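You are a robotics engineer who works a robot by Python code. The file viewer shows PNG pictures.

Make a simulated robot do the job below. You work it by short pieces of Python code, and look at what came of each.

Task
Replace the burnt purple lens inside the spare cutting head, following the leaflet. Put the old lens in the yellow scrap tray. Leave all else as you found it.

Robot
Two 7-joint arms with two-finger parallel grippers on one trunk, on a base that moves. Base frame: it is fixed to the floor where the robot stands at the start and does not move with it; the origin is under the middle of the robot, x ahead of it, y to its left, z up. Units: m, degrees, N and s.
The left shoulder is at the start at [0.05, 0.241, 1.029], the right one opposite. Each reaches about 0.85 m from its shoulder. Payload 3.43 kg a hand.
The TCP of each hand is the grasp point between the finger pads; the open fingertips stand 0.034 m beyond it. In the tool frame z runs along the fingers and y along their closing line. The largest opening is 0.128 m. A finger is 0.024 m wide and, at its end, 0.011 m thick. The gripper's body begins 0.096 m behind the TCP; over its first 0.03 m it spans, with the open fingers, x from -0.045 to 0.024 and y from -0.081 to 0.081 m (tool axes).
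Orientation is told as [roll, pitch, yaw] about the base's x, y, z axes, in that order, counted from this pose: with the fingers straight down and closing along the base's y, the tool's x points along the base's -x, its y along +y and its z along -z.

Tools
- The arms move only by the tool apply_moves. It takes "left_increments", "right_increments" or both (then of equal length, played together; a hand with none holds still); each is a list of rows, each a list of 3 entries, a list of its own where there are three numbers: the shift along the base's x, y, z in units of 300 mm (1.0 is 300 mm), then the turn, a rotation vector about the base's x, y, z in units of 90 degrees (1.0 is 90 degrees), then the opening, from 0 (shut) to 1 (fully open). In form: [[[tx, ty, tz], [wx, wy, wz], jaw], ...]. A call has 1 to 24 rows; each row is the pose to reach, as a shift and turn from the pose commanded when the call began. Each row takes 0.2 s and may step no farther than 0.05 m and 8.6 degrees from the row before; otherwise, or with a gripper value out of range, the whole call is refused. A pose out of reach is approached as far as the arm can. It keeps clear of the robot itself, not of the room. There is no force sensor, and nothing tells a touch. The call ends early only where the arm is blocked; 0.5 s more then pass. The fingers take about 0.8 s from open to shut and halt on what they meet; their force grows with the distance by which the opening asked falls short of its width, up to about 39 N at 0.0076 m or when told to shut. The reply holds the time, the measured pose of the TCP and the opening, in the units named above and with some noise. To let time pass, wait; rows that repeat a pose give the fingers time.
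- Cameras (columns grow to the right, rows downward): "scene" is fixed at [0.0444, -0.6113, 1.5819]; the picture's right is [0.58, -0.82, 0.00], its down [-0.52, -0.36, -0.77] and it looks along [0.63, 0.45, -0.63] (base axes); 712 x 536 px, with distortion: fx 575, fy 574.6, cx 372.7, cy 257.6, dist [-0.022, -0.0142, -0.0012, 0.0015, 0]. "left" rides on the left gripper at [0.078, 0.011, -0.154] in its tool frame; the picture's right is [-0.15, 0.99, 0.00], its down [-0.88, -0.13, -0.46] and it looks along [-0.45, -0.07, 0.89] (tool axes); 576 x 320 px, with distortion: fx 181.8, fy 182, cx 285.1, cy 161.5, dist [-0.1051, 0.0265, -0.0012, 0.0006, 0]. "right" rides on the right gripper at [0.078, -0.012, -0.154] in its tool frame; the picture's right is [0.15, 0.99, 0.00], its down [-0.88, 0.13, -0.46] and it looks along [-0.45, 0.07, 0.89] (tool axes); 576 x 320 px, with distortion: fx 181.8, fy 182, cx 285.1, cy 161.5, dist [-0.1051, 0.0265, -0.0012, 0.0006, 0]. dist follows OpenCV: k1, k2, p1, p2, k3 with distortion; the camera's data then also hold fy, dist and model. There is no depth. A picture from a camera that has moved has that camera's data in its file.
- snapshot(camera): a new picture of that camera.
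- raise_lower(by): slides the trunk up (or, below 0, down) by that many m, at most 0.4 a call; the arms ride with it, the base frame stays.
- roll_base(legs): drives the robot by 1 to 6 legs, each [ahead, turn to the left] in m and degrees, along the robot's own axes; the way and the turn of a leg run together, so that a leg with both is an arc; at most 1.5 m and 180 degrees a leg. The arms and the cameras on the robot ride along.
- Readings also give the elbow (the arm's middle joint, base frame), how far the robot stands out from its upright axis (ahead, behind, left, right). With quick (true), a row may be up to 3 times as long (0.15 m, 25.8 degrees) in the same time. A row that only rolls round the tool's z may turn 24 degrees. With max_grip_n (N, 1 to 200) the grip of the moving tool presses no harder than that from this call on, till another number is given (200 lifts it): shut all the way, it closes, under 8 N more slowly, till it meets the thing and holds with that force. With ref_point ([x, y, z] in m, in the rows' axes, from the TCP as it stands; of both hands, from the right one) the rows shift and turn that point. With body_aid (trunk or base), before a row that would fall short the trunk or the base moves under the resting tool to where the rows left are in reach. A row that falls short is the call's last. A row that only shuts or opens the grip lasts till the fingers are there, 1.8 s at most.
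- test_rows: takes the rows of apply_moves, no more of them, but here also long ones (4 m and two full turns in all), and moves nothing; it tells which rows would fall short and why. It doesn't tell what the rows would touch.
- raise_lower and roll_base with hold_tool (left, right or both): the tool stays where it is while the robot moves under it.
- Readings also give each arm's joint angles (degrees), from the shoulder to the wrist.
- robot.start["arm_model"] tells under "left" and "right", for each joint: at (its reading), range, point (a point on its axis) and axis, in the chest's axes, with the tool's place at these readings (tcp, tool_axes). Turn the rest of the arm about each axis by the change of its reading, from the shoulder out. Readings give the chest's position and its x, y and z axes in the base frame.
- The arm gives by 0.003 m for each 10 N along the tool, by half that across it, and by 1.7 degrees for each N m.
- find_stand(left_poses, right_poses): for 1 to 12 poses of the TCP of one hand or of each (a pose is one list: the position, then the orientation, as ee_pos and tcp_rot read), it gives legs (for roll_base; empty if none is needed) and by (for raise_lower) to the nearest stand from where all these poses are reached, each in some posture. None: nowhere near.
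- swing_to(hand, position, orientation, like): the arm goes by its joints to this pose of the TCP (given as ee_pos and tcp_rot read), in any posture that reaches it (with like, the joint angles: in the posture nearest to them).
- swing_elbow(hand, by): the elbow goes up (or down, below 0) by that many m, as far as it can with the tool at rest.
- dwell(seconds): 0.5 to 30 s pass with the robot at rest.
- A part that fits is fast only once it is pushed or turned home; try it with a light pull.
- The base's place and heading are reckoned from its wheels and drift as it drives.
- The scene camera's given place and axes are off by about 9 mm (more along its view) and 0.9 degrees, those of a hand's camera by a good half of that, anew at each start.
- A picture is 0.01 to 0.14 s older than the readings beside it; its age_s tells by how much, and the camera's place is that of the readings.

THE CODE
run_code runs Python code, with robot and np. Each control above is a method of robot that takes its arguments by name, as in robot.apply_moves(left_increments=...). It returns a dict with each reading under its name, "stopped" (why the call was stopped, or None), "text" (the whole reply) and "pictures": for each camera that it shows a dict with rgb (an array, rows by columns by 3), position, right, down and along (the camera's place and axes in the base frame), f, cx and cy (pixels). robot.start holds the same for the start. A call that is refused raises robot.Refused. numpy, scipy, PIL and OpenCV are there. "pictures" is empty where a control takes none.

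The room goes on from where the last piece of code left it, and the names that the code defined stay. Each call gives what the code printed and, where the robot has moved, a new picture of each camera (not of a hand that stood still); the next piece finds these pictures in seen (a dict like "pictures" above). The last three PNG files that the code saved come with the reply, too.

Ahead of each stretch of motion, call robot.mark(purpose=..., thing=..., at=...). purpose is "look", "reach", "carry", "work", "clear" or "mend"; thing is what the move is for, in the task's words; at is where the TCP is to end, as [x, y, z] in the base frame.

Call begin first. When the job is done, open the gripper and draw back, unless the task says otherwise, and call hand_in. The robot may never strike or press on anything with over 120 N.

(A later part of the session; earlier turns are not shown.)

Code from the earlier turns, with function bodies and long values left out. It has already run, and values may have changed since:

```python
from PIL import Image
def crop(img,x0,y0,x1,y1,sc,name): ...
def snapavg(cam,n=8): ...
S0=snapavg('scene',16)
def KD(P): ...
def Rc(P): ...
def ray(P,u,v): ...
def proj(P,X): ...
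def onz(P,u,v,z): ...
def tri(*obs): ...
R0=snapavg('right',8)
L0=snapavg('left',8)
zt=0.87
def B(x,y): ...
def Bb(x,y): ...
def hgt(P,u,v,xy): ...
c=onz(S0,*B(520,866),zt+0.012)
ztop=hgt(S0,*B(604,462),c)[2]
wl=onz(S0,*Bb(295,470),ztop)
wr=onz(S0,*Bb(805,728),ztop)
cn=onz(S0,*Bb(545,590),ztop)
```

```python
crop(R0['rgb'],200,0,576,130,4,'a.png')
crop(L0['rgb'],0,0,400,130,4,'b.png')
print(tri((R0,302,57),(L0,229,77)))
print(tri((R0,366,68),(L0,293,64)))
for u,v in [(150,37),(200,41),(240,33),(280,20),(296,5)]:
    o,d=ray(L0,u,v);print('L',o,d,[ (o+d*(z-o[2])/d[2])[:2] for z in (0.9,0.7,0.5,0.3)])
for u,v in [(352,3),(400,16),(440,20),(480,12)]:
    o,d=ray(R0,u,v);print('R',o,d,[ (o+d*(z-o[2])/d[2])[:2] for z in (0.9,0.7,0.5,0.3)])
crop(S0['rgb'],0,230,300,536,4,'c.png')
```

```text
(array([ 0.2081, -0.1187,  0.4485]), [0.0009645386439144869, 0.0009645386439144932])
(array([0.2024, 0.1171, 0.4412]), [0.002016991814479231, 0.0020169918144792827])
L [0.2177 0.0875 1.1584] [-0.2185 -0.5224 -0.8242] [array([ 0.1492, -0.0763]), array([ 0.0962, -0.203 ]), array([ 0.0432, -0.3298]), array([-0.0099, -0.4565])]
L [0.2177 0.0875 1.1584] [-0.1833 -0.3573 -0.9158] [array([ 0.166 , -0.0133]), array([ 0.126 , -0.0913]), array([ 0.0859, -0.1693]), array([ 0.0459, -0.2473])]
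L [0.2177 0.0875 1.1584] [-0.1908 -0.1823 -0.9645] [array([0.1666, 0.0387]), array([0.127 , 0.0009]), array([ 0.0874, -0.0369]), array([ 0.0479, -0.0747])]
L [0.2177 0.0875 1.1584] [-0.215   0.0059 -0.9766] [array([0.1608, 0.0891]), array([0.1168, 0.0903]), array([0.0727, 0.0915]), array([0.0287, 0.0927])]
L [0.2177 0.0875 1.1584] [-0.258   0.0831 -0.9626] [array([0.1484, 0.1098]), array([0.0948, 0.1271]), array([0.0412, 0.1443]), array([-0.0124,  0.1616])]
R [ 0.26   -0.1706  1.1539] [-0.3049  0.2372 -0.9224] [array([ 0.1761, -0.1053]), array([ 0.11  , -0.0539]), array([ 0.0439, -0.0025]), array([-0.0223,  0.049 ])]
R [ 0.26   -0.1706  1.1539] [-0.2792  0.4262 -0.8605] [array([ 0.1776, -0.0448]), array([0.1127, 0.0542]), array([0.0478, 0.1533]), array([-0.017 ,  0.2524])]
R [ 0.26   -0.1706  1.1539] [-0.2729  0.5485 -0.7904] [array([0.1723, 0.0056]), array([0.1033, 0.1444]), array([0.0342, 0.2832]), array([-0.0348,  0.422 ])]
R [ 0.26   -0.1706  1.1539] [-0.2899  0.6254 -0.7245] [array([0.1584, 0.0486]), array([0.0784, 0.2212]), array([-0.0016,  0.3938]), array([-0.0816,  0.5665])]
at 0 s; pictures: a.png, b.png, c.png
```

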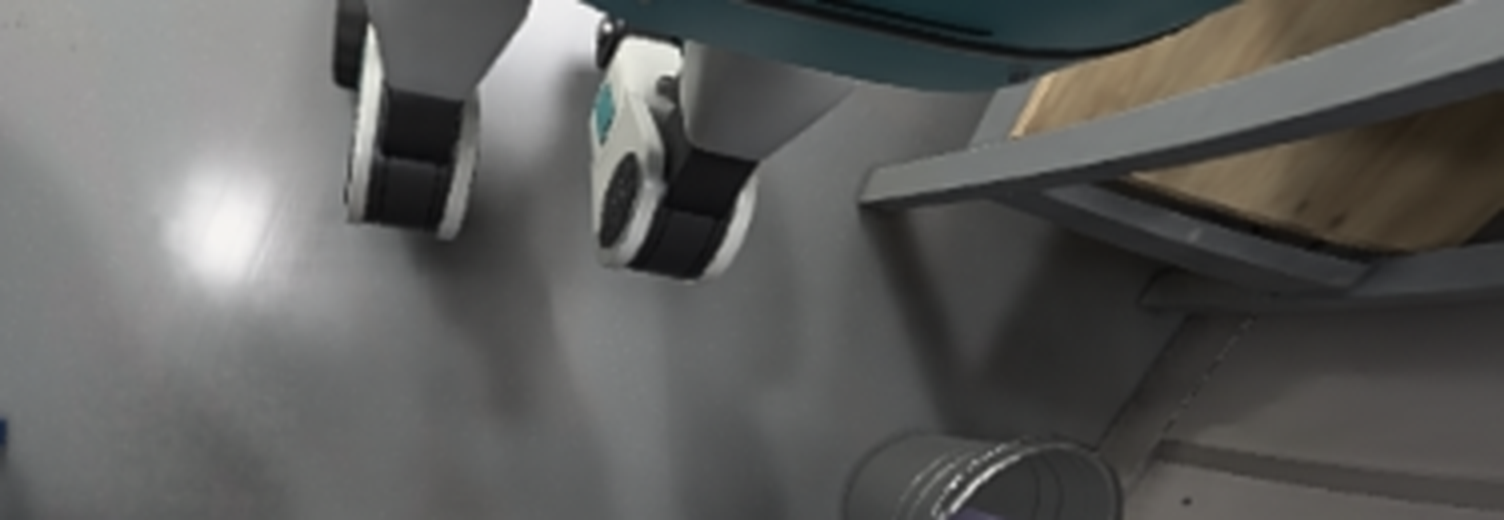

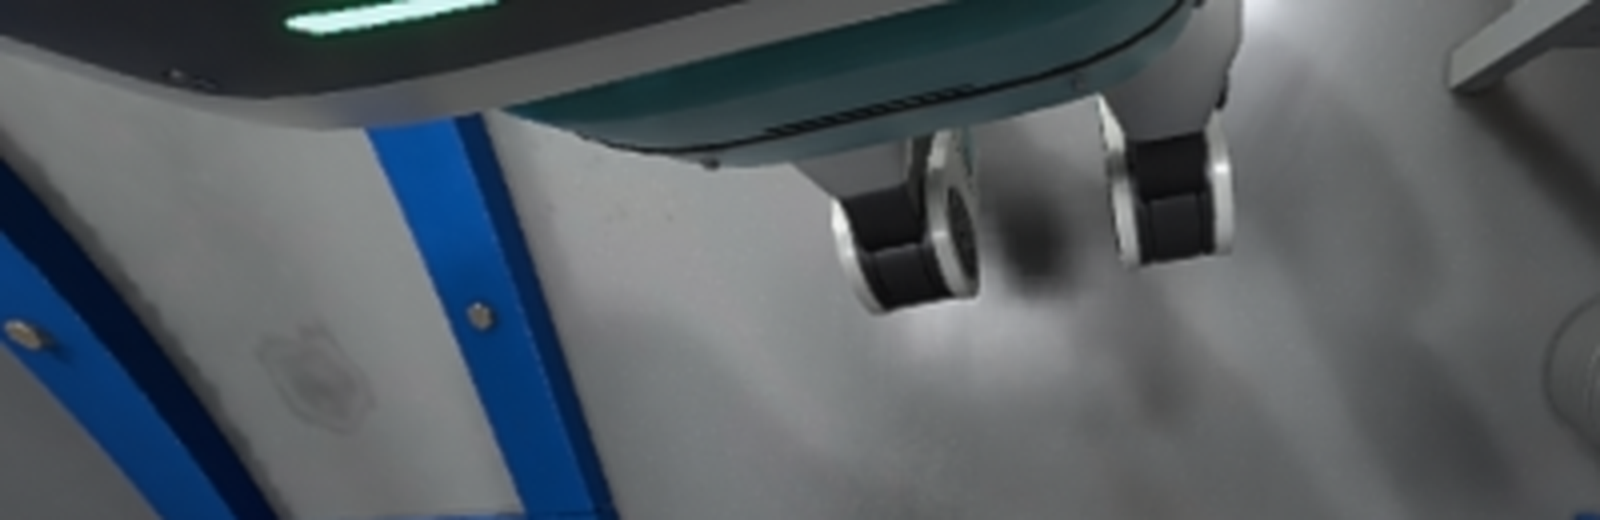

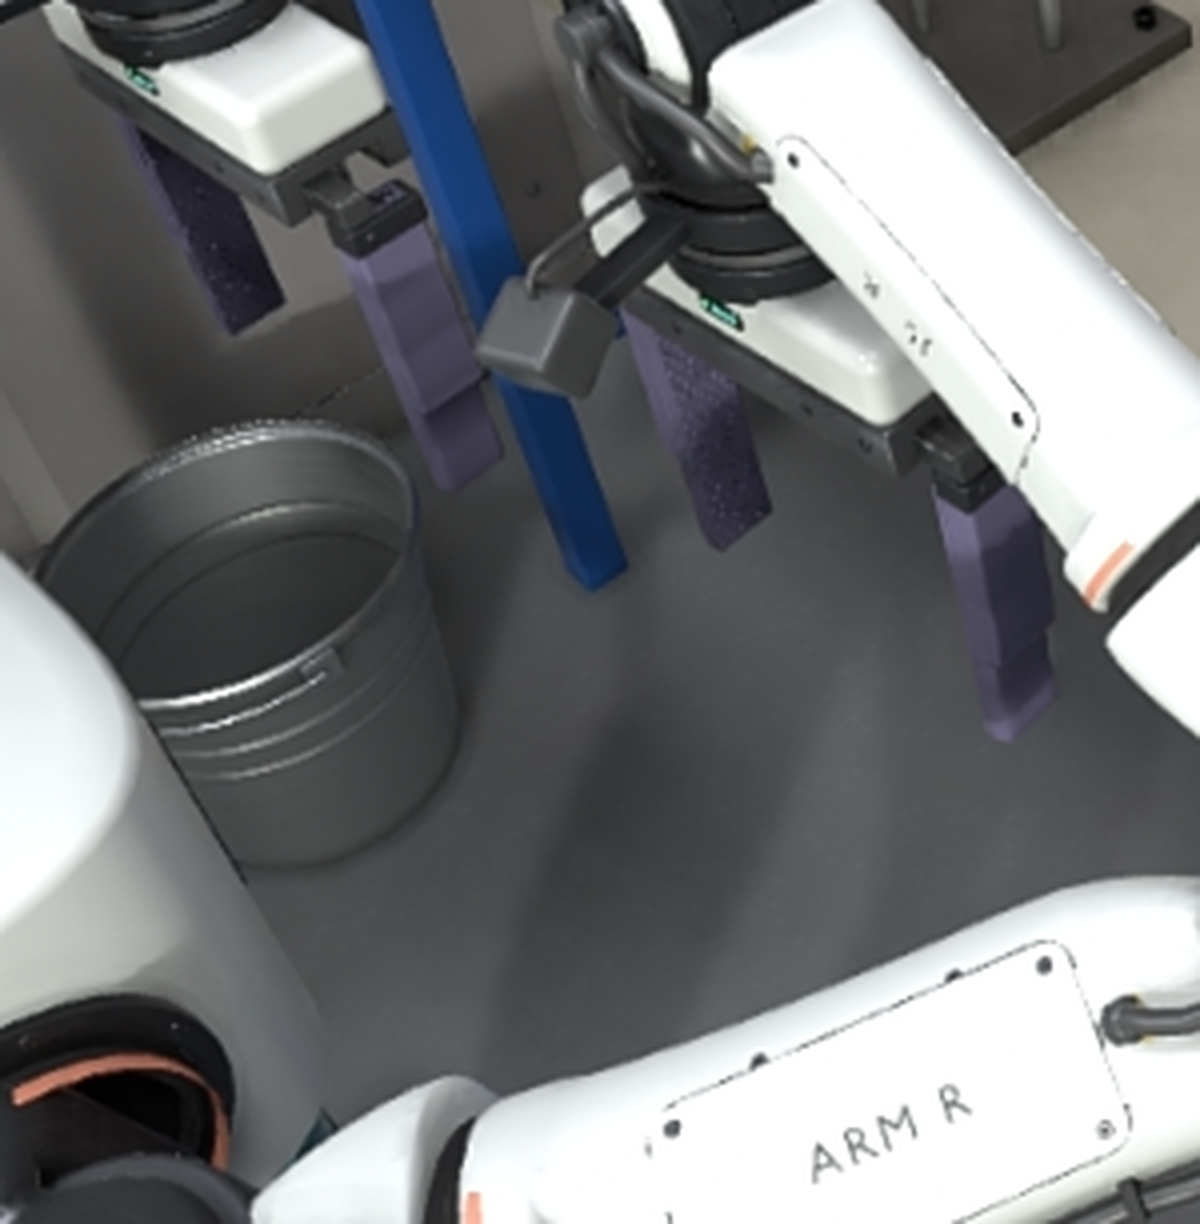

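```python
from scipy.spatial.transform import Rotation as Rot, Slerp
from scipy.optimize import least_squares
AM=robot.start['arm_model']
R_DEF=np.diag([-1.,1,-1])
def rpy2R(r): return Rot.from_euler('xyz',r,degrees=True).as_matrix()@R_DEF
def R2rpy(R): return Rot.from_matrix(R@R_DEF).as_euler('xyz',degrees=True)
def Rz(a): return Rot.from_euler('z',a,degrees=True).as_matrix()
def Ry(a): return Rot.from_euler('y',a,degrees=True).as_matrix()
def Rx(a): return Rot.from_euler('x',a,degrees=True).as_matrix()
def fk(h,q):
    m=AM[h];R=np.eye(3);t=np.zeros(3);pts=[]
    for i in range(7):
        a=np.array(m['axis'][i]);a=a/np.linalg.norm(a);p=np.array(m['point'][i])
        pts.append(R@p+t)
        Ri=Rot.from_rotvec(a*np.radians(q[i]-m['at'][i])).as_matrix()
        t=R@(p-Ri@p)+t;R=R@Ri
    return R@np.array(m['tcp'])+t,R@np.array(m['tool_axes']).T,np.array(pts)
def ik(h,p,R,base,q0=None,w=0.002):
    x,y,hd,cz=base;Rb=Rz(hd);pc=Rb.T@(np.array(p)-[x,y,cz]);Rcn=Rb.T@R
    m=AM[h];lo,hi=np.array(m['range']).T
    q0=np.array(m['at'] if q0 is None else q0,float);q0=np.clip(q0,lo+1,hi-1)
    mid=(lo+hi)/2
    def f(q):
        pp,RR,_=fk(h,q)
        return np.r_[pp-pc,0.2*Rot.from_matrix(RR@Rcn.T).as_rotvec(),w*np.radians(q-q0)*0.5,w*((q-mid)/(hi-lo)*2)**5]
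    s=least_squares(f,q0,bounds=(lo,hi))
    pts=fk(h,s.x)[2]@Rb.T+[x,y,cz]
    return s.x,np.linalg.norm(s.fun[:6]),pts
for u,v in [(175,60),(175,100),(170,150),(145,0),(60,100),(0,130),(0,60),(195,108),(180,120)]:
    print((u,v),[onz(R0,u,v,z)[:2] for z in (0,0.4,0.8)])
HY=-5.4
def evalstand(base):
    print('base',base)
    T=[('right','knobL',[.623,-.362,1.10],Rz(HY-90)@R_DEF),('right','knobL+45',[.623,-.362,1.10],Rz(HY-45)@R_DEF),('right','knobL-45',[.623,-.362,1.10],Rz(HY-135)@R_DEF),
       ('right','knobRup',[.615,-.443,1.19],Rz(HY-90)@R_DEF),('right','knobRest',[.56,-.58,.91],Rz(HY-90)@R_DEF),
       ('right','stack',[.60,-.40,1.02],Rz(HY)@Ry(-45)@R_DEF),('right','stackup',[.60,-.40,1.13],Rz(HY)@Ry(-45)@R_DEF),('right','stackaside',[.56,-.62,1.13],Rz(HY)@Ry(-45)@R_DEF),
       ('left','old',[.62,-.40,1.025],Rz(HY+90)@R_DEF),('left','oldup',[.62,-.40,1.13],Rz(HY+90)@R_DEF),('left','old-90',[.62,-.40,1.025],Rz(HY-90)@R_DEF),('left','new',[.62,-.09,.91],Rz(HY+90)@R_DEF),('left','tray',[1.0,-.05,.93],Rz(HY+90)@R_DEF),('left','tray15',[1.0,-.05,.93],Ry(-15)@Rz(HY+90)@R_DEF)]
    for h,n,p,R in T:
        q,e,pts=ik(h,p,R,base);print(f'{h:5s} {n:10s} err {e:.4f}',np.round(q),'elbow',np.round(pts[3],2))
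evalstand((0.253,-0.08,-35,1.2))
evalstand((0.26,-0.2,-15,1.2))
```

```text
(175, 60) [array([ 0.2833, -0.8164]), array([ 0.2752, -0.5926]), array([ 0.2671, -0.3687])]
(175, 100) [array([ 0.5165, -0.8373]), array([ 0.4276, -0.6062]), array([ 0.3387, -0.3751])]
(170, 150) [array([ 0.8767, -0.9161]), array([ 0.6629, -0.6577]), array([ 0.4491, -0.3992])]
(145, 0) [array([ 0.0119, -0.9531]), array([ 0.0979, -0.6818]), array([ 0.1839, -0.4106])]
(60, 100) [array([ 0.6138, -1.6374]), array([ 0.4911, -1.129 ]), array([ 0.3685, -0.6205])]
(0, 130) [array([ 0.8993, -2.1171]), array([ 0.6777, -1.4424]), array([ 0.4561, -0.7676])]
(0, 60) [array([ 0.4356, -1.8314]), array([ 0.3747, -1.2557]), array([ 0.3138, -0.68  ])]
(195, 108) [array([ 0.5518, -0.708 ]), array([ 0.4507, -0.5217]), array([ 0.3495, -0.3354])]
(180, 120) [array([ 0.6439, -0.8161]), array([ 0.5108, -0.5923]), array([ 0.3777, -0.3686])]
base (0.253, -0.08, -35, 1.2)
right knobL      err 0.0000 [113.  12. -97.  81. -68.  92. -52.] elbow [ 0.36 -0.51  1.32]
right knobL+45   err 0.0000 [112.  13. -95.  81. -69.  93. -97.] elbow [ 0.36 -0.51  1.31]
right knobL-45   err 0.0000 [114.  12. -99.  81. -66.  91.  -8.] elbow [ 0.36 -0.51  1.32]
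right knobRup    err 0.0000 [ 124.   16. -103.   67.  -59.  100.  -69.] elbow [ 0.33 -0.51  1.37]
right knobRest   err 0.0000 [ 85.  39. -92.  81. -93.  84. -77.] elbow [ 0.26 -0.6   1.18]
right stack      err 0.0000 [  85.   44.  -88.  131. -133.   69. -116.] elbow [ 0.23 -0.61  1.18]
right stackup    err 0.0000 [  98.   43.  -78.  128. -112.   75. -121.] elbow [ 0.24 -0.6   1.24]
right stackaside err 0.0001 [  90.   67.  -72.  107.  -93.   63. -168.] elbow [ 0.11 -0.61  1.21]
left  old        err 0.0000 [ 106.   -1. -102.   68.  -70.   85.    6.] elbow [ 0.66 -0.1   1.28]
left  oldup      err 0.0000 [ 119.   -4. -103.   60.  -58.   92.    0.] elbow [ 0.63 -0.1   1.34]
left  old-90     err 0.0001 [  99.   -0.  -92.   68.  -80.   91. -172.] elbow [ 0.67 -0.1   1.25]
left  new        err 0.0000 [  86.   57.  -99.  136. -100.   83.   19.] elbow [0.73 0.19 1.19]
left  tray       err 0.0000 [ 90.  41. -99.  41. -83.  84. -61.] elbow [0.74 0.1  1.2 ]
left  tray15     err 0.0000 [  89.   53.  -97.   68. -100.   73.  -43.] elbow [0.73 0.17 1.2 ]
base (0.26, -0.2, -15, 1.2)
right knobL      err 0.0000 [117.  25. -96. 103. -65.  90. -22.] elbow [ 0.47 -0.62  1.33]
right knobL+45   err 0.0000 [115.  25. -94. 103. -67.  91. -66.] elbow [ 0.47 -0.62  1.32]
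right knobL-45   err 0.0000 [119.  24. -98. 103. -64.  88.  22.] elbow [ 0.47 -0.62  1.34]
right knobRup    err 0.0000 [ 131.   34. -101.   97.  -55.   98.  -37.] elbow [ 0.4  -0.65  1.37]
right knobRest   err 0.0000 [ 80.  66. -89. 119. -98.  85. -47.] elbow [ 0.31 -0.75  1.17]
right stack      err 0.0212 [ 106.   33. -105.  144. -127.   87.  -74.] elbow [ 0.46 -0.66  1.27]
right stackup    err 0.0043 [ 118.   40.  -87.  144. -105.   89.  -84.] elbow [ 0.41 -0.68  1.32]
right stackaside err 0.0001 [ 100.   98.  -73.  142.  -96.   71. -142.] elbow [ 0.14 -0.74  1.2 ]
left  old        err 0.0000 [ 109.   -5. -100.   80.  -70.   82.    2.] elbow [ 0.64 -0.1   1.29]
left  oldup      err 0.0000 [123.  -6. -99.  72. -55.  89.  -5.] elbow [ 0.61 -0.1   1.36]
left  old-90     err 0.0071 [  92.   -5.  -81.   82.  -90.   98. -172.] elbow [ 0.66 -0.1   1.22]
left  new        err 0.0000 [ 87.  56. -99. 133. -99.  83.  -2.] elbow [0.62 0.21 1.19]
left  tray       err 0.0148 [ 87.  12. -95.   8. -85.  83. -85.] elbow [ 0.68 -0.01  1.18]
left  tray15     err 0.0000 [ 89.  31. -98.  48. -93.  71. -62.] elbow [0.67 0.09 1.19]
at 0 s; pictures: none, as the robot has not moved
```

```python
def evalstand(base):
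    print('base',base)
    T=[('left','knobL',[.623,-.362,1.10],Rz(HY+90)@R_DEF),('left','knobL-90',[.623,-.362,1.10],Rz(HY-90)@R_DEF),('left','knobR',[.615,-.443,1.10],Rz(HY+90)@R_DEF),('left','knobR+45',[.615,-.443,1.10],Rz(HY+135)@R_DEF),('left','knobR-45',[.615,-.443,1.10],Rz(HY+45)@R_DEF),
       ('left','knobRup',[.615,-.443,1.21],Rz(HY+90)@R_DEF),('left','knobRest',[.56,-.26,.91],Rz(HY+90)@R_DEF),('left','knobRest2',[.66,-.19,.91],Rz(HY+90)@R_DEF),
       ('right','pre',[.50,-.39,1.10],Rz(HY)@Ry(-40)@R_DEF),('right','stack',[.60,-.40,1.02],Rz(HY)@Ry(-40)@R_DEF),('right','stackup',[.60,-.40,1.13],Rz(HY)@Ry(-40)@R_DEF),('right','stackaside',[.56,-.60,1.13],Rz(HY-20)@Ry(-40)@R_DEF),
       ('left','old',[.62,-.40,1.025],Rz(HY+90)@R_DEF),('left','oldup',[.62,-.40,1.13],Rz(HY+90)@R_DEF),('left','new',[.62,-.09,.91],Rz(HY+90)@R_DEF),('left','newup',[.62,-.09,1.0],Rz(HY+90)@R_DEF),('left','tray',[1.0,-.05,.93],Rz(HY+90)@R_DEF),('left','tray15',[1.0,-.05,.93],Ry(-15)@Rz(HY+90)@R_DEF)]
    for h,n,p,R in T:
        q,e,pts=ik(h,p,R,base);print(f'{h:5s} {n:10s} err {e:.4f}',np.round(q),'elbow',np.round(pts[3],2))
evalstand((0.24,-0.15,-35,1.22))
evalstand((0.235,-0.145,-30,1.22))
```

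```text
base (0.24, -0.15, -35, 1.22)
left  knobL      err 0.0000 [ 118.   19. -104.   93.  -64.   85.   10.] elbow [ 0.68 -0.07  1.36]
left  knobL-90   err 0.0000 [ 106.   20.  -89.   94.  -74.   95. -166.] elbow [ 0.7  -0.07  1.3 ]
left  knobR      err 0.0000 [ 114.    4. -104.   73.  -63.   87.    5.] elbow [ 0.65 -0.14  1.34]
left  knobR+45   err 0.0000 [ 116.    3. -106.   73.  -61.   85.   49.] elbow [ 0.65 -0.14  1.35]
left  knobR-45   err 0.0000 [ 113.    4. -101.   73.  -65.   88.  -39.] elbow [ 0.66 -0.15  1.34]
left  knobRup    err 0.0000 [ 127.   -1. -106.   59.  -51.   96.   -3.] elbow [ 0.61 -0.15  1.4 ]
left  knobRest   err 0.0000 [  85.   32. -100.  124. -101.   82.   33.] elbow [ 0.73 -0.01  1.19]
left  knobRest2  err 0.0000 [  84.   54.  -99.  123. -100.   81.   10.] elbow [0.72 0.1  1.2 ]
right pre        err 0.0079 [ 105.   36.  -85.  144. -110.   82.  -98.] elbow [ 0.26 -0.66  1.29]
right stack      err 0.0000 [  89.   29.  -93.  127. -131.   75. -105.] elbow [ 0.3  -0.65  1.22]
right stackup    err 0.0000 [ 102.   29.  -83.  124. -111.   79. -110.] elbow [ 0.29 -0.64  1.28]
right stackaside err 0.0000 [  99.   54.  -82.  121. -112.   79. -120.] elbow [ 0.17 -0.68  1.25]
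left  old        err 0.0000 [ 106.   13. -103.   88.  -74.   81.   12.] elbow [ 0.69 -0.11  1.3 ]
left  oldup      err 0.0000 [ 120.   11. -104.   82.  -60.   87.    6.] elbow [ 0.66 -0.1   1.37]
left  new        err 0.0001 [  80.   74.  -98.  141. -106.   81.    8.] elbow [0.67 0.2  1.2 ]
left  newup      err 0.0001 [101.  76. -97. 144. -86.  90.   7.] elbow [0.67 0.21 1.24]
left  tray       err 0.0000 [ 87.  48. -98.  40. -83.  82. -68.] elbow [0.73 0.07 1.21]
left  tray15     err 0.0000 [ 86.  61. -96.  68. -99.  70. -50.] elbow [0.71 0.14 1.21]
base (0.235, -0.145, -30, 1.22)
left  knobL      err 0.0000 [ 117.   11. -103.   86.  -63.   85.    5.] elbow [ 0.66 -0.06  1.35]
left  knobL-90   err 0.0001 [ 105.   12.  -88.   86.  -76.   96. -171.] elbow [ 0.68 -0.07  1.3 ]
left  knobR      err 0.0000 [ 113.   -5. -102.   63.  -64.   89.   -0.] elbow [ 0.62 -0.14  1.33]
left  knobR+45   err 0.0000 [ 114.   -5. -104.   63.  -62.   87.   44.] elbow [ 0.62 -0.14  1.34]
left  knobR-45   err 0.0000 [ 112.   -4. -100.   63.  -66.   90.  -45.] elbow [ 0.63 -0.14  1.33]
left  knobRup    err 0.0001 [ 124.  -10. -104.   48.  -52.   99.   -9.] elbow [ 0.58 -0.15  1.39]
left  knobRest   err 0.0000 [  86.   26. -101.  118.  -99.   81.   28.] elbow [ 0.71 -0.    1.2 ]
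left  knobRest2  err 0.0000 [ 86.  45. -99. 117. -98.  80.   7.] elbow [0.7 0.1 1.2]
right pre        err 0.0174 [ 109.   40.  -88.  144. -105.   81.  -97.] elbow [ 0.27 -0.66  1.3 ]
right stack      err 0.0000 [  89.   35.  -93.  130. -132.   76. -103.] elbow [ 0.31 -0.65  1.21]
right stackup    err 0.0000 [ 102.   35.  -83.  128. -111.   81. -109.] elbow [ 0.3  -0.65  1.28]
right stackaside err 0.0000 [  98.   61.  -81.  124. -112.   81. -120.] elbow [ 0.17 -0.69  1.25]
left  old        err 0.0000 [ 105.    5. -103.   80.  -73.   82.    7.] elbow [ 0.66 -0.1   1.3 ]
left  oldup      err 0.0000 [ 119.    3. -103.   74.  -59.   88.    1.] elbow [ 0.64 -0.1   1.37]
left  new        err 0.0000 [  81.   65.  -98.  136. -104.   81.    6.] elbow [0.66 0.2  1.2 ]
left  newup      err 0.0001 [102.  66. -99. 138. -85.  88.   6.] elbow [0.66 0.21 1.25]
left  tray       err 0.0003 [ 86.  29. -97.  16. -82.  84. -79.] elbow [0.71 0.02 1.2 ]
left  tray15     err 0.0000 [ 87.  49. -97.  59. -97.  69. -53.] elbow [0.7  0.12 1.21]
at 0 s; pictures: none, as the robot has not moved
```

```python
LOG=[]
def show(r):
    print({k:r[k] for k in r if k not in('text','pictures')})
robot.mark(purpose="reach",thing="spare cutting head",at=[0.51,-0.225,1.19])
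r=robot.raise_lower(by=0.19);show(r)
r=robot.roll_base(legs=[[0.05,-33],[0.21,0]]);show(r)
```

```text
{'stopped': None, 't': 3.0, 'left_ee_pos': [0.2958, 0.0755, 1.1949], 'left_tcp_rot': [-0.1, 0.0, 0.1], 'left_opening': 0.1281, 'left_joint angles': [117.3, 27.5, -75.2, 114.4, -55.8, 102.9, -85.7], 'left_elbow': [0.3015, 0.368, 1.3526], 'right_ee_pos': [0.3386, -0.1574, 1.1886], 'right_tcp_rot': [0.1, 0.0, -0.1], 'right_opening': 0.128, 'right_joint angles': [104.3, 39.1, -64.6, 114.4, -63.4, 115.2, -96.0], 'right_elbow': [0.2934, -0.4209, 1.2893], 'trunk travel left (down, up)': [-0.39, 0.011], 'robot x, y, heading': [0.0012, -0.0008, -0.1], 'stands out': [0.383, 0.28, 0.429, 0.491], 'chest position': [-0.0007, -0.0004, 1.2182], 'chest axes': [[1.0, 0.0, -0.0001], [0.0, 1.0, 0.0], [0.0001, 0.0, 1.0]]}
{'stopped': None, 't': 6.5, 'left_ee_pos': [0.5146, -0.2309, 1.1971], 'left_tcp_rot': [0.0, 0.0, -33.4], 'left_opening': 0.1281, 'left_joint angles': [117.4, 27.3, -75.2, 114.2, -55.7, 103.0, -85.7], 'left_elbow': [0.6768, 0.0075, 1.3552], 'right_ee_pos': [0.421, -0.4498, 1.1885], 'right_tcp_rot': [0.1, 0.0, -33.5], 'right_opening': 0.128, 'right_joint angles': [104.3, 39.0, -64.5, 114.4, -63.4, 115.3, -96.0], 'right_elbow': [0.2359, -0.6447, 1.2914], 'trunk travel left (down, up)': [-0.389, 0.012], 'robot x, y, heading': [0.2274, -0.1281, -33.6], 'stands out': [0.383, 0.28, 0.428, 0.491], 'chest position': [0.2251, -0.1333, 1.2175], 'chest axes': [[0.8343, -0.5514, -0.0005], [0.5514, 0.8343, 0.0], [0.0004, -0.0003, 1.0]]}
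at 7 s; pictures: scene, right, left
```

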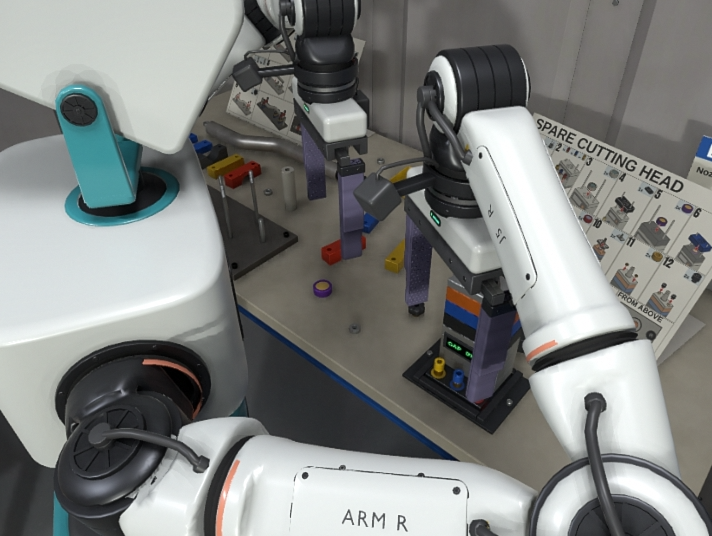

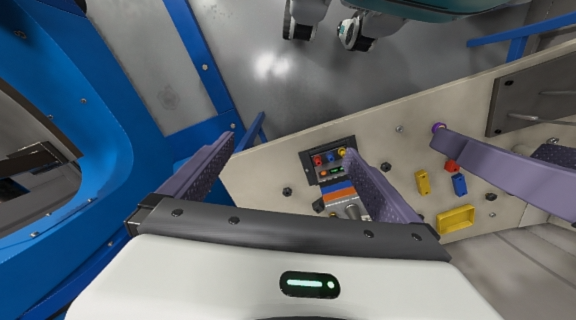

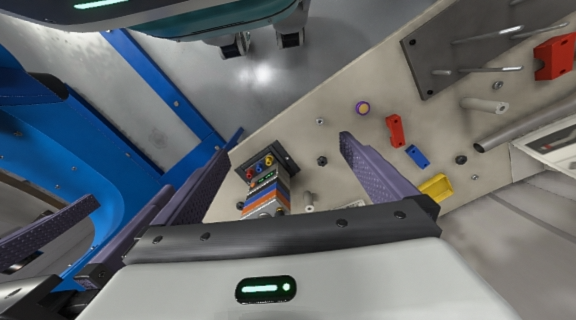

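```python
def snapavg(cam,n=8):
    acc=0;pos=0;Rm=0;ee={'left':0,'right':0};RR={'left':0,'right':0};op={'left':0,'right':0}
    for i in range(n):
        r=robot.snapshot(camera=cam);p=r['pictures'][cam]
        acc=acc+p['rgb'].astype(float);pos=pos+np.array(p['position']);Rm=Rm+Rc(p)
        for h in ee:
            if h+'_ee_pos' in r:
                ee[h]=ee[h]+np.array(r[h+'_ee_pos']);RR[h]=RR[h]+rpy2R(r[h+'_tcp_rot']);op[h]+=r[h+'_opening']
    P=dict(p);P['rgb']=np.clip(acc/n+.5,0,255).astype(np.uint8);P['rgbf']=acc/n
    def orth(M): U,_,V=np.linalg.svd(M);return U@V
    P['position']=pos/n;M=orth(Rm);P['right'],P['down'],P['along']=M.T
    P['cam']=cam
    if np.ndim(RR['left']):
        P['ee']={h:ee[h]/n for h in ee};P['R']={h:orth(RR[h]) for h in ee};P['op']={h:op[h]/n for h in ee}
    return P
r=robot.snapshot(camera='left');print(r.keys());
for i in range(4):
    r=robot.snapshot(camera='left');print(r.get('left_ee_pos'),r['pictures']['left']['position'],r['pictures']['left']['along'])
R1=snapavg('right',10);L1=snapavg('left',10);S1=snapavg('scene',8)
from PIL import ImageDraw
def cropg(P,x0,y0,x1,y1,sc,name,pts=None,step=10,gam=1.0):
    img=P['rgb'] if isinstance(P,dict) else P
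    a=img[y0:y1,x0:x1]
    if gam!=1: a=(255*(a/255.)**gam).astype(np.uint8)
    im=Image.fromarray(a).resize(((x1-x0)*sc,(y1-y0)*sc),Image.BICUBIC);d=ImageDraw.Draw(im)
    for x in range((x0//step+1)*step,x1,step):
        X=(x-x0+.5)*sc;d.line([X,0,X,8],fill=(255,255,0));d.text((X+2,8),str(x),fill=(255,255,0))
    for y in range((y0//step+1)*step,y1,step):
        Y=(y-y0+.5)*sc;d.line([0,Y,8,Y],fill=(255,255,0));d.text((10,Y-5),str(y),fill=(255,255,0))
    if pts is not None:
        for u,v in pts:
            X,Y=(u-x0+.5)*sc,(v-y0+.5)*sc;d.ellipse([X-1.5,Y-1.5,X+1.5,Y+1.5],fill=(0,255,0))
    im.save(name)
cropg(L1,220,90,470,230,6,'a.png');cropg(R1,270,110,510,240,6,'b.png')
```

```text
dict_keys(['stopped', 'text', 'taken', 'pictures'])
None [ 0.4549 -0.1808  1.3483] [ 0.3391 -0.3034 -0.8904]
None [ 0.4549 -0.1808  1.3483] [ 0.3391 -0.3034 -0.8904]
None [ 0.4549 -0.1808  1.3483] [ 0.3391 -0.3034 -0.8904]
None [ 0.4549 -0.1808  1.3483] [ 0.3391 -0.3034 -0.8904]
at 7 s; pictures: a.png, b.png
```

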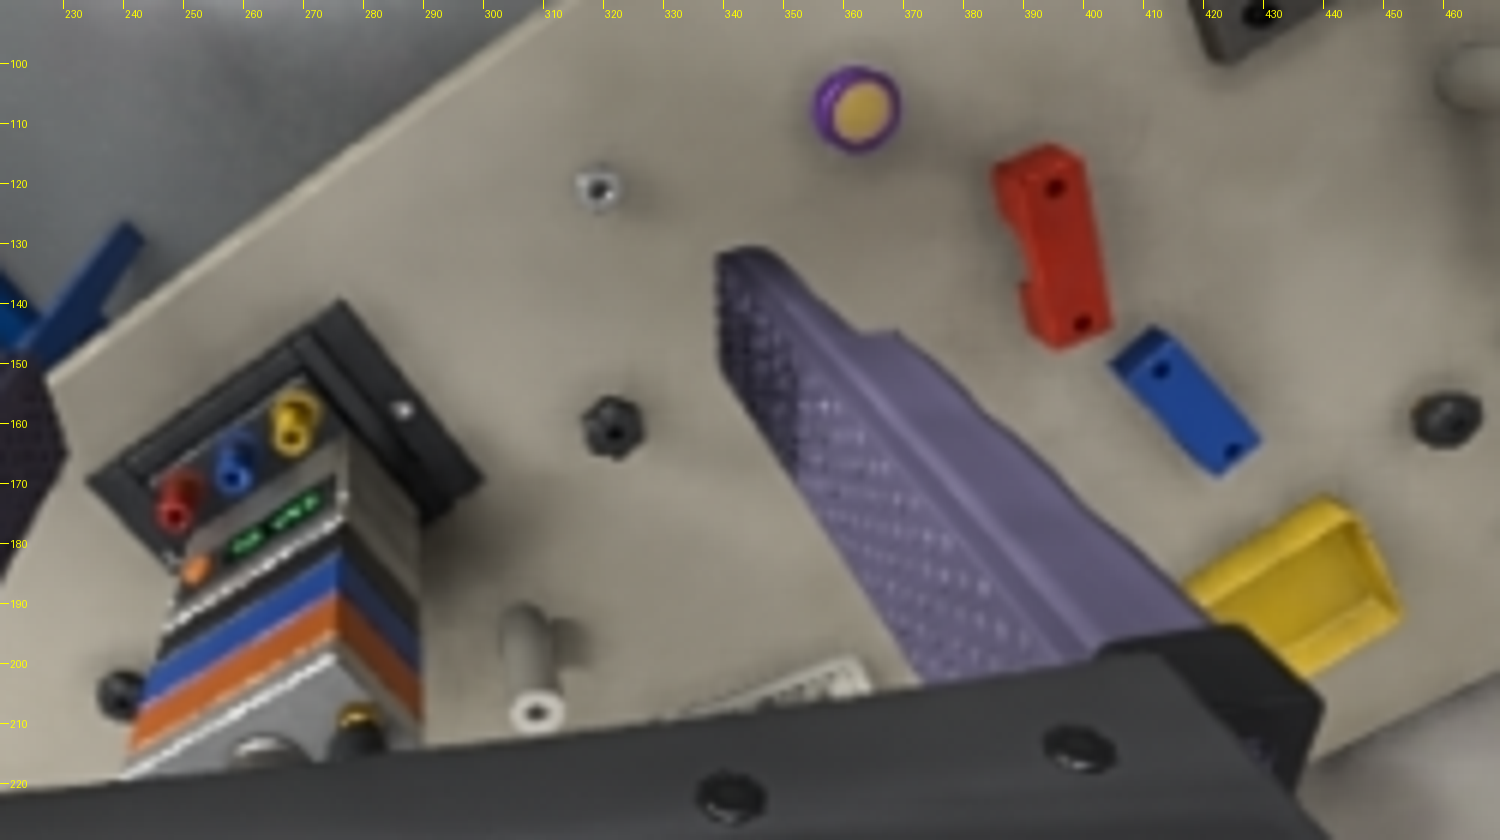

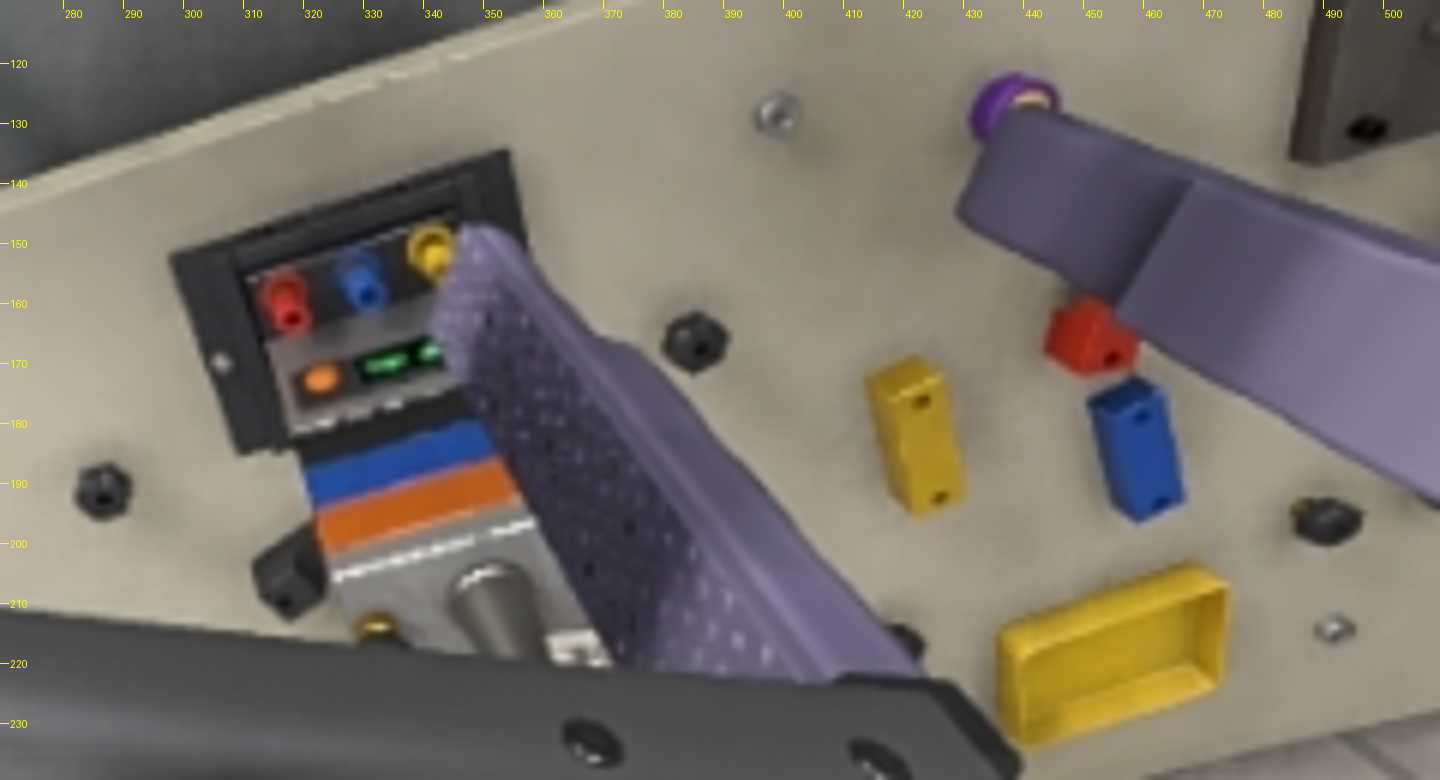

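```python
# nominal mounts (tool frame)
def orth(M): U,_,V=np.linalg.svd(M);return U@V
MP={'left':np.array([0.078,0.011,-0.154]),'right':np.array([0.078,-0.012,-0.154])}
MR={}
for h in MP:
    P=robot.start['pictures'][h]
    Rt=np.array(AM[h]['tool_axes']).T
    print(h,Rt.T@Rc(P), Rt.T@(P['position']-(np.array(AM[h]['tcp'])+robot.start['chest position'])))
    Rt2=rpy2R(robot.start[h+'_tcp_rot']);print(Rt2.T@Rc(P),Rt2.T@(P['position']-robot.start[h+'_ee_pos']))
    MR[h]=orth(Rt2.T@Rc(P))
def tcp_of(P,h):
    R=Rc(P)@MR[h].T;return P['position']-R@MP[h],R
print(tcp_of(L1,'left')[0],R2rpy(tcp_of(L1,'left')[1]),tcp_of(R1,'right')[0],R2rpy(tcp_of(R1,'right')[1]))
def fingerpts(op):
    return np.array([[x,s*(op/2+d),z] for s in(-1,1) for x in(-.012,.012) for d,z in((0,.034),(.011,.034),(0,0),(0,-.03),(0,-.06))])
for h,P,n in(('left',L1,'a.png'),('right',R1,'b.png')):
    p,R=tcp_of(P,h);cropg(P,160,115,440,245,5,n,proj(P,fingerpts(.128)@R.T+p),gam=.7)
pl,Rl=tcp_of(L1,'left');pr,Rr=tcp_of(R1,'right')
cropg(S1,280,110,530,420,4,'c.png',np.r_[proj(S1,fingerpts(.128)@Rl.T+pl),proj(S1,fingerpts(.128)@Rr.T+pr)],gam=.7)
```

```text
left [[-0.1464 -0.8808 -0.4504]
 [ 0.9892 -0.1299 -0.0675]
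 [ 0.001  -0.4555  0.8902]] [ 0.0766  0.011  -0.1533]
[[-0.1462 -0.8805 -0.4511]
 [ 0.9892 -0.13   -0.0669]
 [ 0.0004 -0.4561  0.8899]] [ 0.0776  0.011  -0.1542]
right [[ 0.1461 -0.8801 -0.4519]
 [ 0.9892  0.1304  0.066 ]
 [ 0.0007 -0.4566  0.8896]] [ 0.0764 -0.013  -0.155 ]
[[ 0.1484 -0.8796 -0.4521]
 [ 0.9888  0.1324  0.0672]
 [ 0.0006 -0.457   0.8894]] [ 0.0789 -0.0135 -0.1536]
[ 0.5139 -0.2328  1.1942] [ -0.0336   0.0709 -33.2891] [ 0.4207 -0.4498  1.1891] [  0.2326   0.1064 -33.5849]
at 7 s; pictures: a.png, b.png, c.png
```

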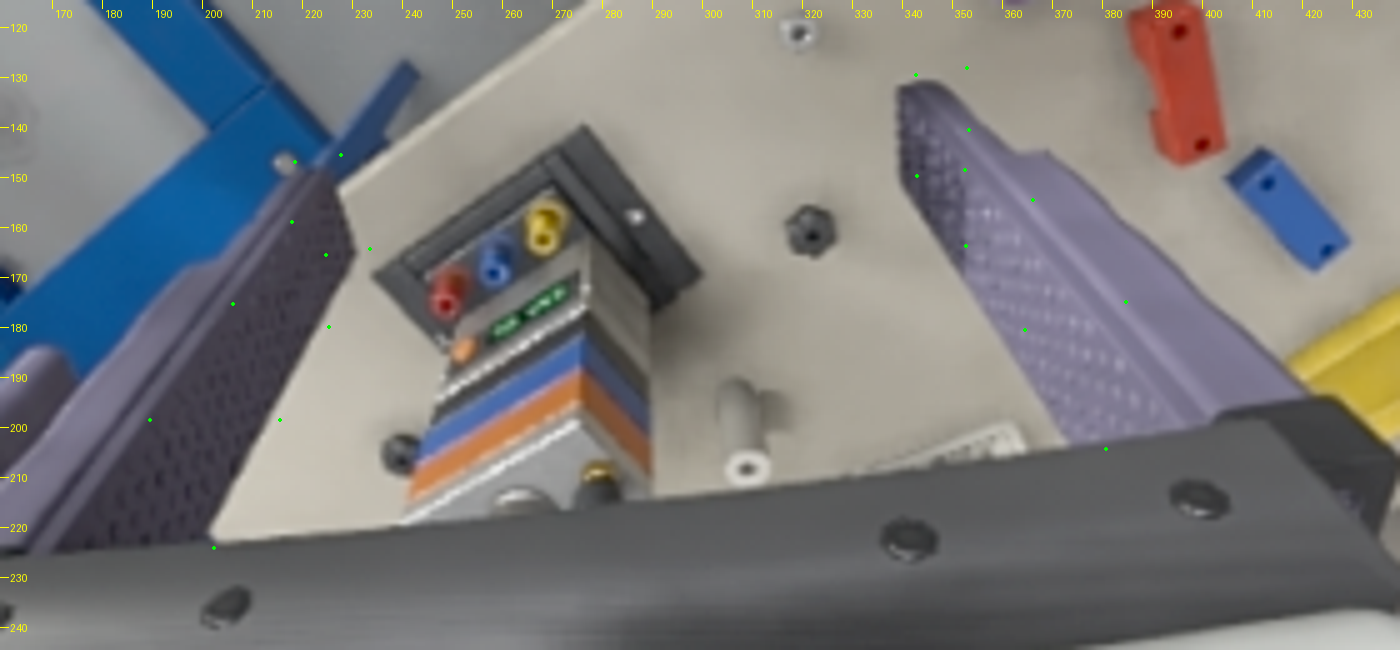

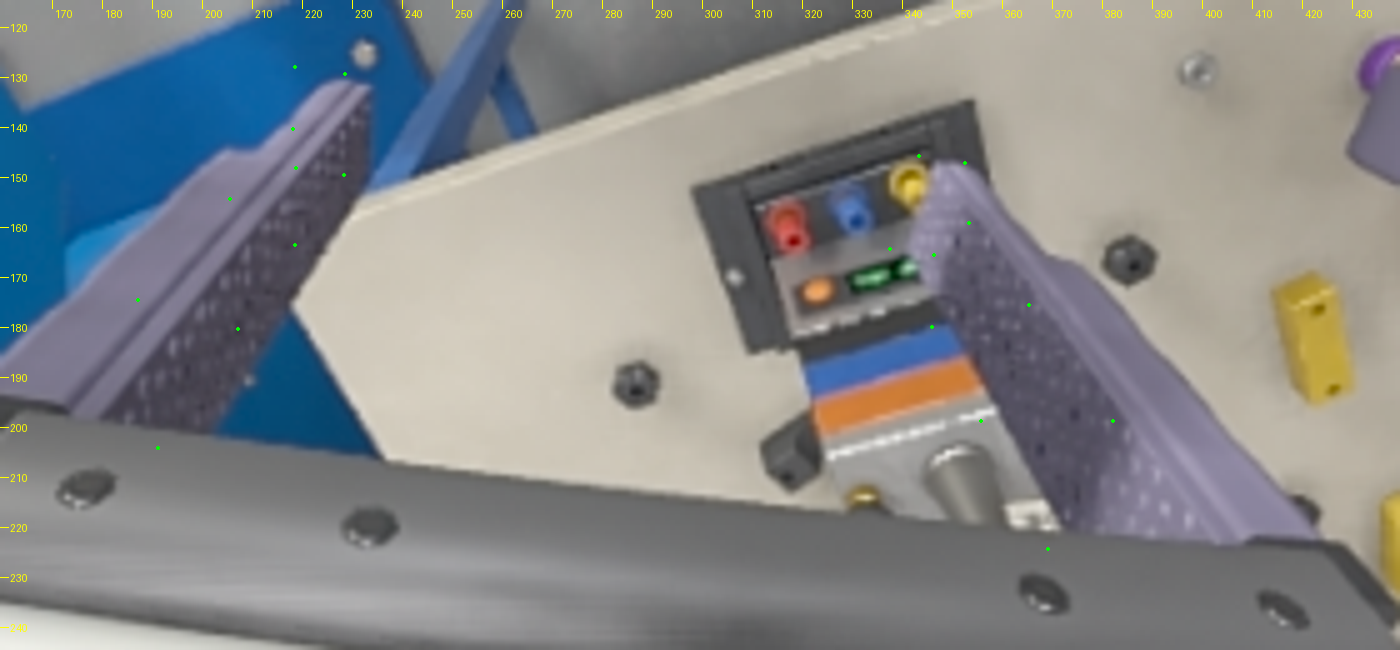

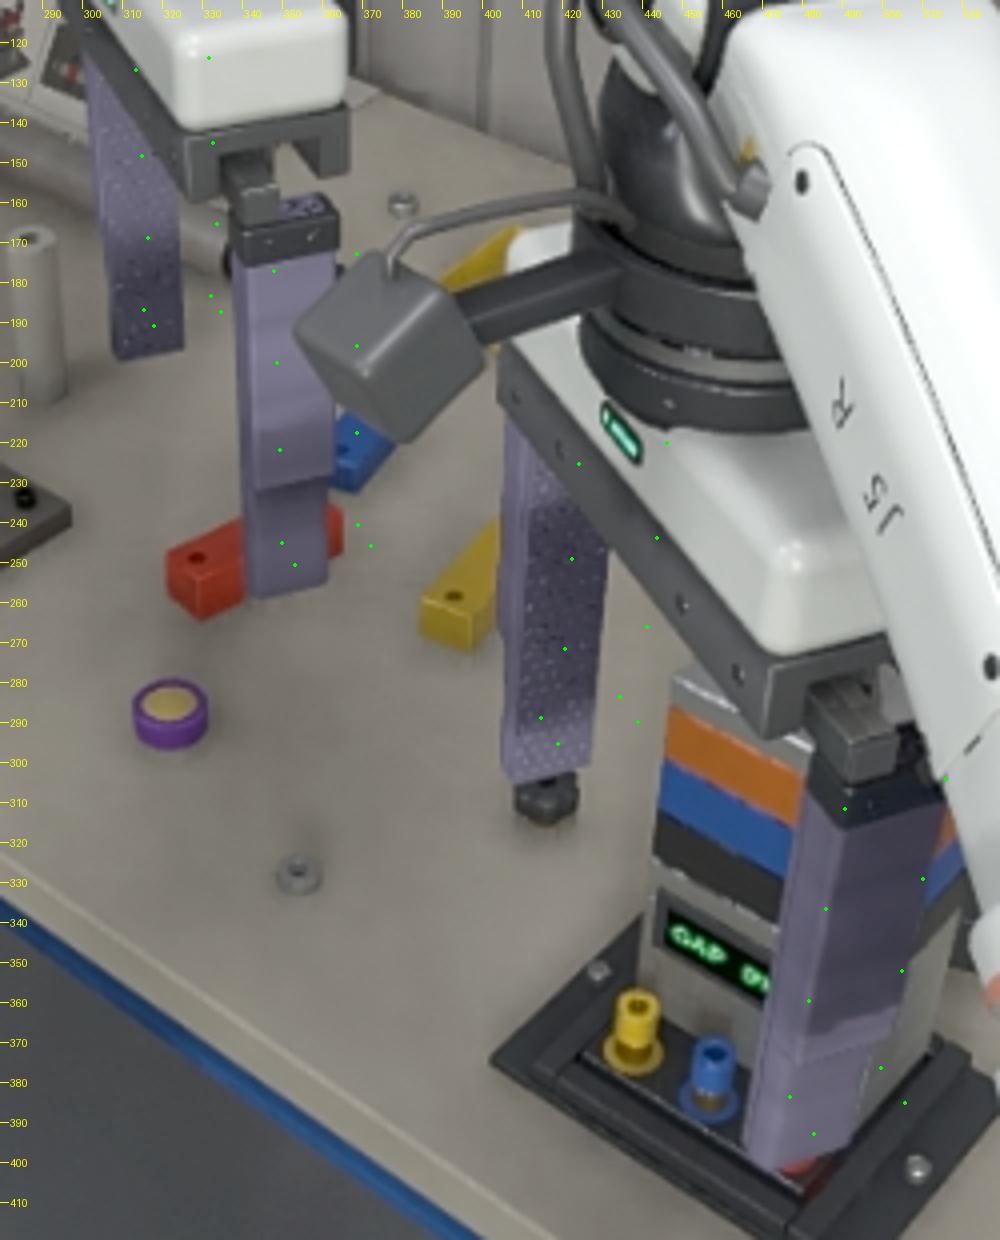

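```python
def cp(x0,y0,sc): return lambda X,Y:(x0+X/sc-.5,y0+Y/sc-.5)
l=cp(220,90,6);rr=cp(270,110,6);b=cp(390,220,5);c=cp(290,150,5);s1=cp(280,110,4)
VIEWS={'S0':S0,'L1':L1,'R1':R1}
OBS=[]
def add(view,f,**kw):
    for n,p in kw.items(): OBS.append((view,n,f(*p)))
add('L1',l,washer=(599,189),lens=(860,110),knobA=(616,431),bFL=(340,299),bFR=(86,481),boltL=(403,410),cy=(291,436),cb=(232,477),cr=(175,516),btn=(195,570),red1=(1055,188),red2=(1083,323),blu1=(1161,370),blu2=(1232,451),FL1=(338,553),FL2=(337,594),FL3=(336,637),knobC=(1452,424))
add('R1',rr,washer=(779,116),knobA=(701,347),knobB=(105,496),bFL=(509,150),bFR=(168,255),bBR=(240,455),boltR=(222,362),cb=(367,294),cr=(292,318),btn=(321,379),yel1=(922,401),yel2=(940,498),red2=(1112,357),blu1=(1141,417),blu2=(1161,502),FR1=(305,468),FR2=(315,511),FR3=(326,556),washer2=(1335,630))
add('S0',c,washer=(323,888),lens=(163,680),knobA=(633,776),red1=(196,497),red2=(338,430),blu1=(374,361),blu2=(446,277),yel1=(517,544),yel2=(603,451),knobC=(355,140),washer2=(454,52))
add('S0',b,knobB=(927,922),bFL=(62,775),bFR=(510,1070),bBR=(716,817),boltL=(199,663),boltR=(597,910),cy=(248,708),cb=(343,766),cr=(444,829),btn=(477,727),FL1=(273,463),FL2=(281,398),FL3=(287,331),FR1=(570,625),FR2=(585,560),FR3=(598,492))
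# fingertip mid points (tool frame, pixel)
FING={'left':[([0,.064,.034],(339.15,141.25)),([0,-.064,.034],(228.15,157))],'right':[([0,-.064,.034],(233.15,141)),([0,.064,.034],(343.65,156.25))]}
# fingertips seen by the scene camera
SF=[(pl+Rl@[0,.064,.034],s1(149,355)),(pr+Rr@[0,.064,.034],s1(552,776)),(pl+Rl@[0,-.072,.034],s1(290,592))]
CAL={'scene':np.zeros(6),'left':np.zeros(6),'right':np.zeros(6)}
def corr(P,cal=None):
    d=(CAL if cal is None else cal)[P['cam']] if 'cam' in P else None
    Q=dict(P);R=Rc(P);Q['position']=P['position']+R@d[:3];M=R@Rot.from_rotvec(d[3:]).as_matrix();Q['right'],Q['down'],Q['along']=M.T;return Q
S0['cam']='scene'
def toolcam(h):
    P=dict(L1 if h=='left' else R1);P['position']=MP[h].copy();P['right'],P['down'],P['along']=MR[h].T;return P
def BA(verbose=True):
    names=sorted({o[1] for o in OBS if sum(p[1]==o[1] for p in OBS)>1})
    X0=np.array([tri(*[(corr(VIEWS[v]),*uv) for v,n,uv in OBS if n==k])[0] for k in names])
    def un(x): return {'scene':x[:6],'left':x[6:12],'right':x[12:18]},x[18:].reshape(-1,3)
    def f(x,det=False):
        cal,X=un(x);res=[];info=[]
        for v in VIEWS:
            ob=[(n,uv) for vv,n,uv in OBS if vv==v and n in names]
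            if not ob: continue
            e=proj(corr(VIEWS[v],cal),X[[names.index(n) for n,_ in ob]])-np.array([uv for _,uv in ob]);res+=list((e/0.4).ravel());info+=[(v,n,ee) for (n,_),ee in zip(ob,e)]
        for h in FING:
            e=proj(corr(toolcam(h),cal),[p for p,_ in FING[h]])-np.array([uv for _,uv in FING[h]]);res+=list((e/0.7).ravel());info+=[(h,'fing',ee) for ee in e]
        e=proj(corr(S0,cal),[p for p,_ in SF])-np.array([uv for _,uv in SF]);res+=list((e/1.5).ravel());info+=[('S','fing',ee) for ee in e]
        res+=list(cal['scene']/np.array([.012,.012,.015,.015,.015,.015]))
        for h in('left','right'): res+=list(cal[h]/np.array([.003,.003,.004,.006,.006,.006]))
        return info if det else np.array(res)
    s=least_squares(f,np.r_[CAL['scene'],CAL['left'],CAL['right'],X0.ravel()],loss='soft_l1',x_scale=0.01)
    cal,X=un(s.x);CAL.update(cal)
    if verbose:
        print('cost',s.cost,CAL)
        for v,n,e in f(s.x,True):
            if np.linalg.norm(e)>.6 or n=='fing': print(v,n,e)
    return dict(zip(names,X))
PT=BA()
for k,v in PT.items(): print(k,v)
```

```text
cost 8.460072528305176 {'scene': array([ 0.0118, -0.0049, -0.0028,  0.01  ,  0.0012, -0.0004]), 'left': array([ 0.0029, -0.0018, -0.0018, -0.0007,  0.0025,  0.0027]), 'right': array([-0.0027, -0.0006, -0.0025,  0.0028, -0.0077,  0.0005])}
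left fing [0.1321 0.1185]
left fing [ 0.1013 -0.2075]
right fing [-0.2657 -0.0659]
right fing [-0.1285 -0.0374]
S fing [0.5787 0.6007]
S fing [-0.2243 -0.7357]
S fing [-0.6122 -0.6618]
FL1 [ 0.6195 -0.3523  0.9868]
FL2 [ 0.6204 -0.3523  1.0128]
FL3 [ 0.6208 -0.3517  1.0385]
FR1 [ 0.6137 -0.452   0.9832]
FR2 [ 0.6133 -0.4526  1.0104]
FR3 [ 0.6113 -0.4528  1.0386]
bBR [ 0.6802 -0.4914  0.8593]
bFL [ 0.5717 -0.3133  0.864 ]
bFR [ 0.5559 -0.4796  0.8613]
blu1 [ 0.8583 -0.0327  0.8845]
blu2 [ 0.9268 -0.0221  0.8861]
boltL [ 0.6322 -0.3277  0.8711]
boltR [ 0.6178 -0.4774  0.8683]
btn [ 0.6066 -0.4334  0.9342]
cb [ 0.592  -0.3995  0.907 ]
cr [ 0.5889 -0.4352  0.9063]
cy [ 0.5957 -0.3641  0.9068]
knobA [ 0.7058 -0.2554  0.8822]
knobB [ 0.6613 -0.5627  0.8796]
knobC [0.9941 0.0766 0.8886]
lens [ 0.6538 -0.0829  0.8776]
red1 [ 0.7343 -0.0356  0.8917]
red2 [ 0.8027 -0.0544  0.8913]
washer [ 0.6093 -0.1901  0.8678]
washer2 [1.1221 0.108  0.8673]
yel1 [ 0.7924 -0.1489  0.8821]
yel2 [ 0.863  -0.1444  0.8826]
at 7 s; pictures: none, as the robot has not moved
```

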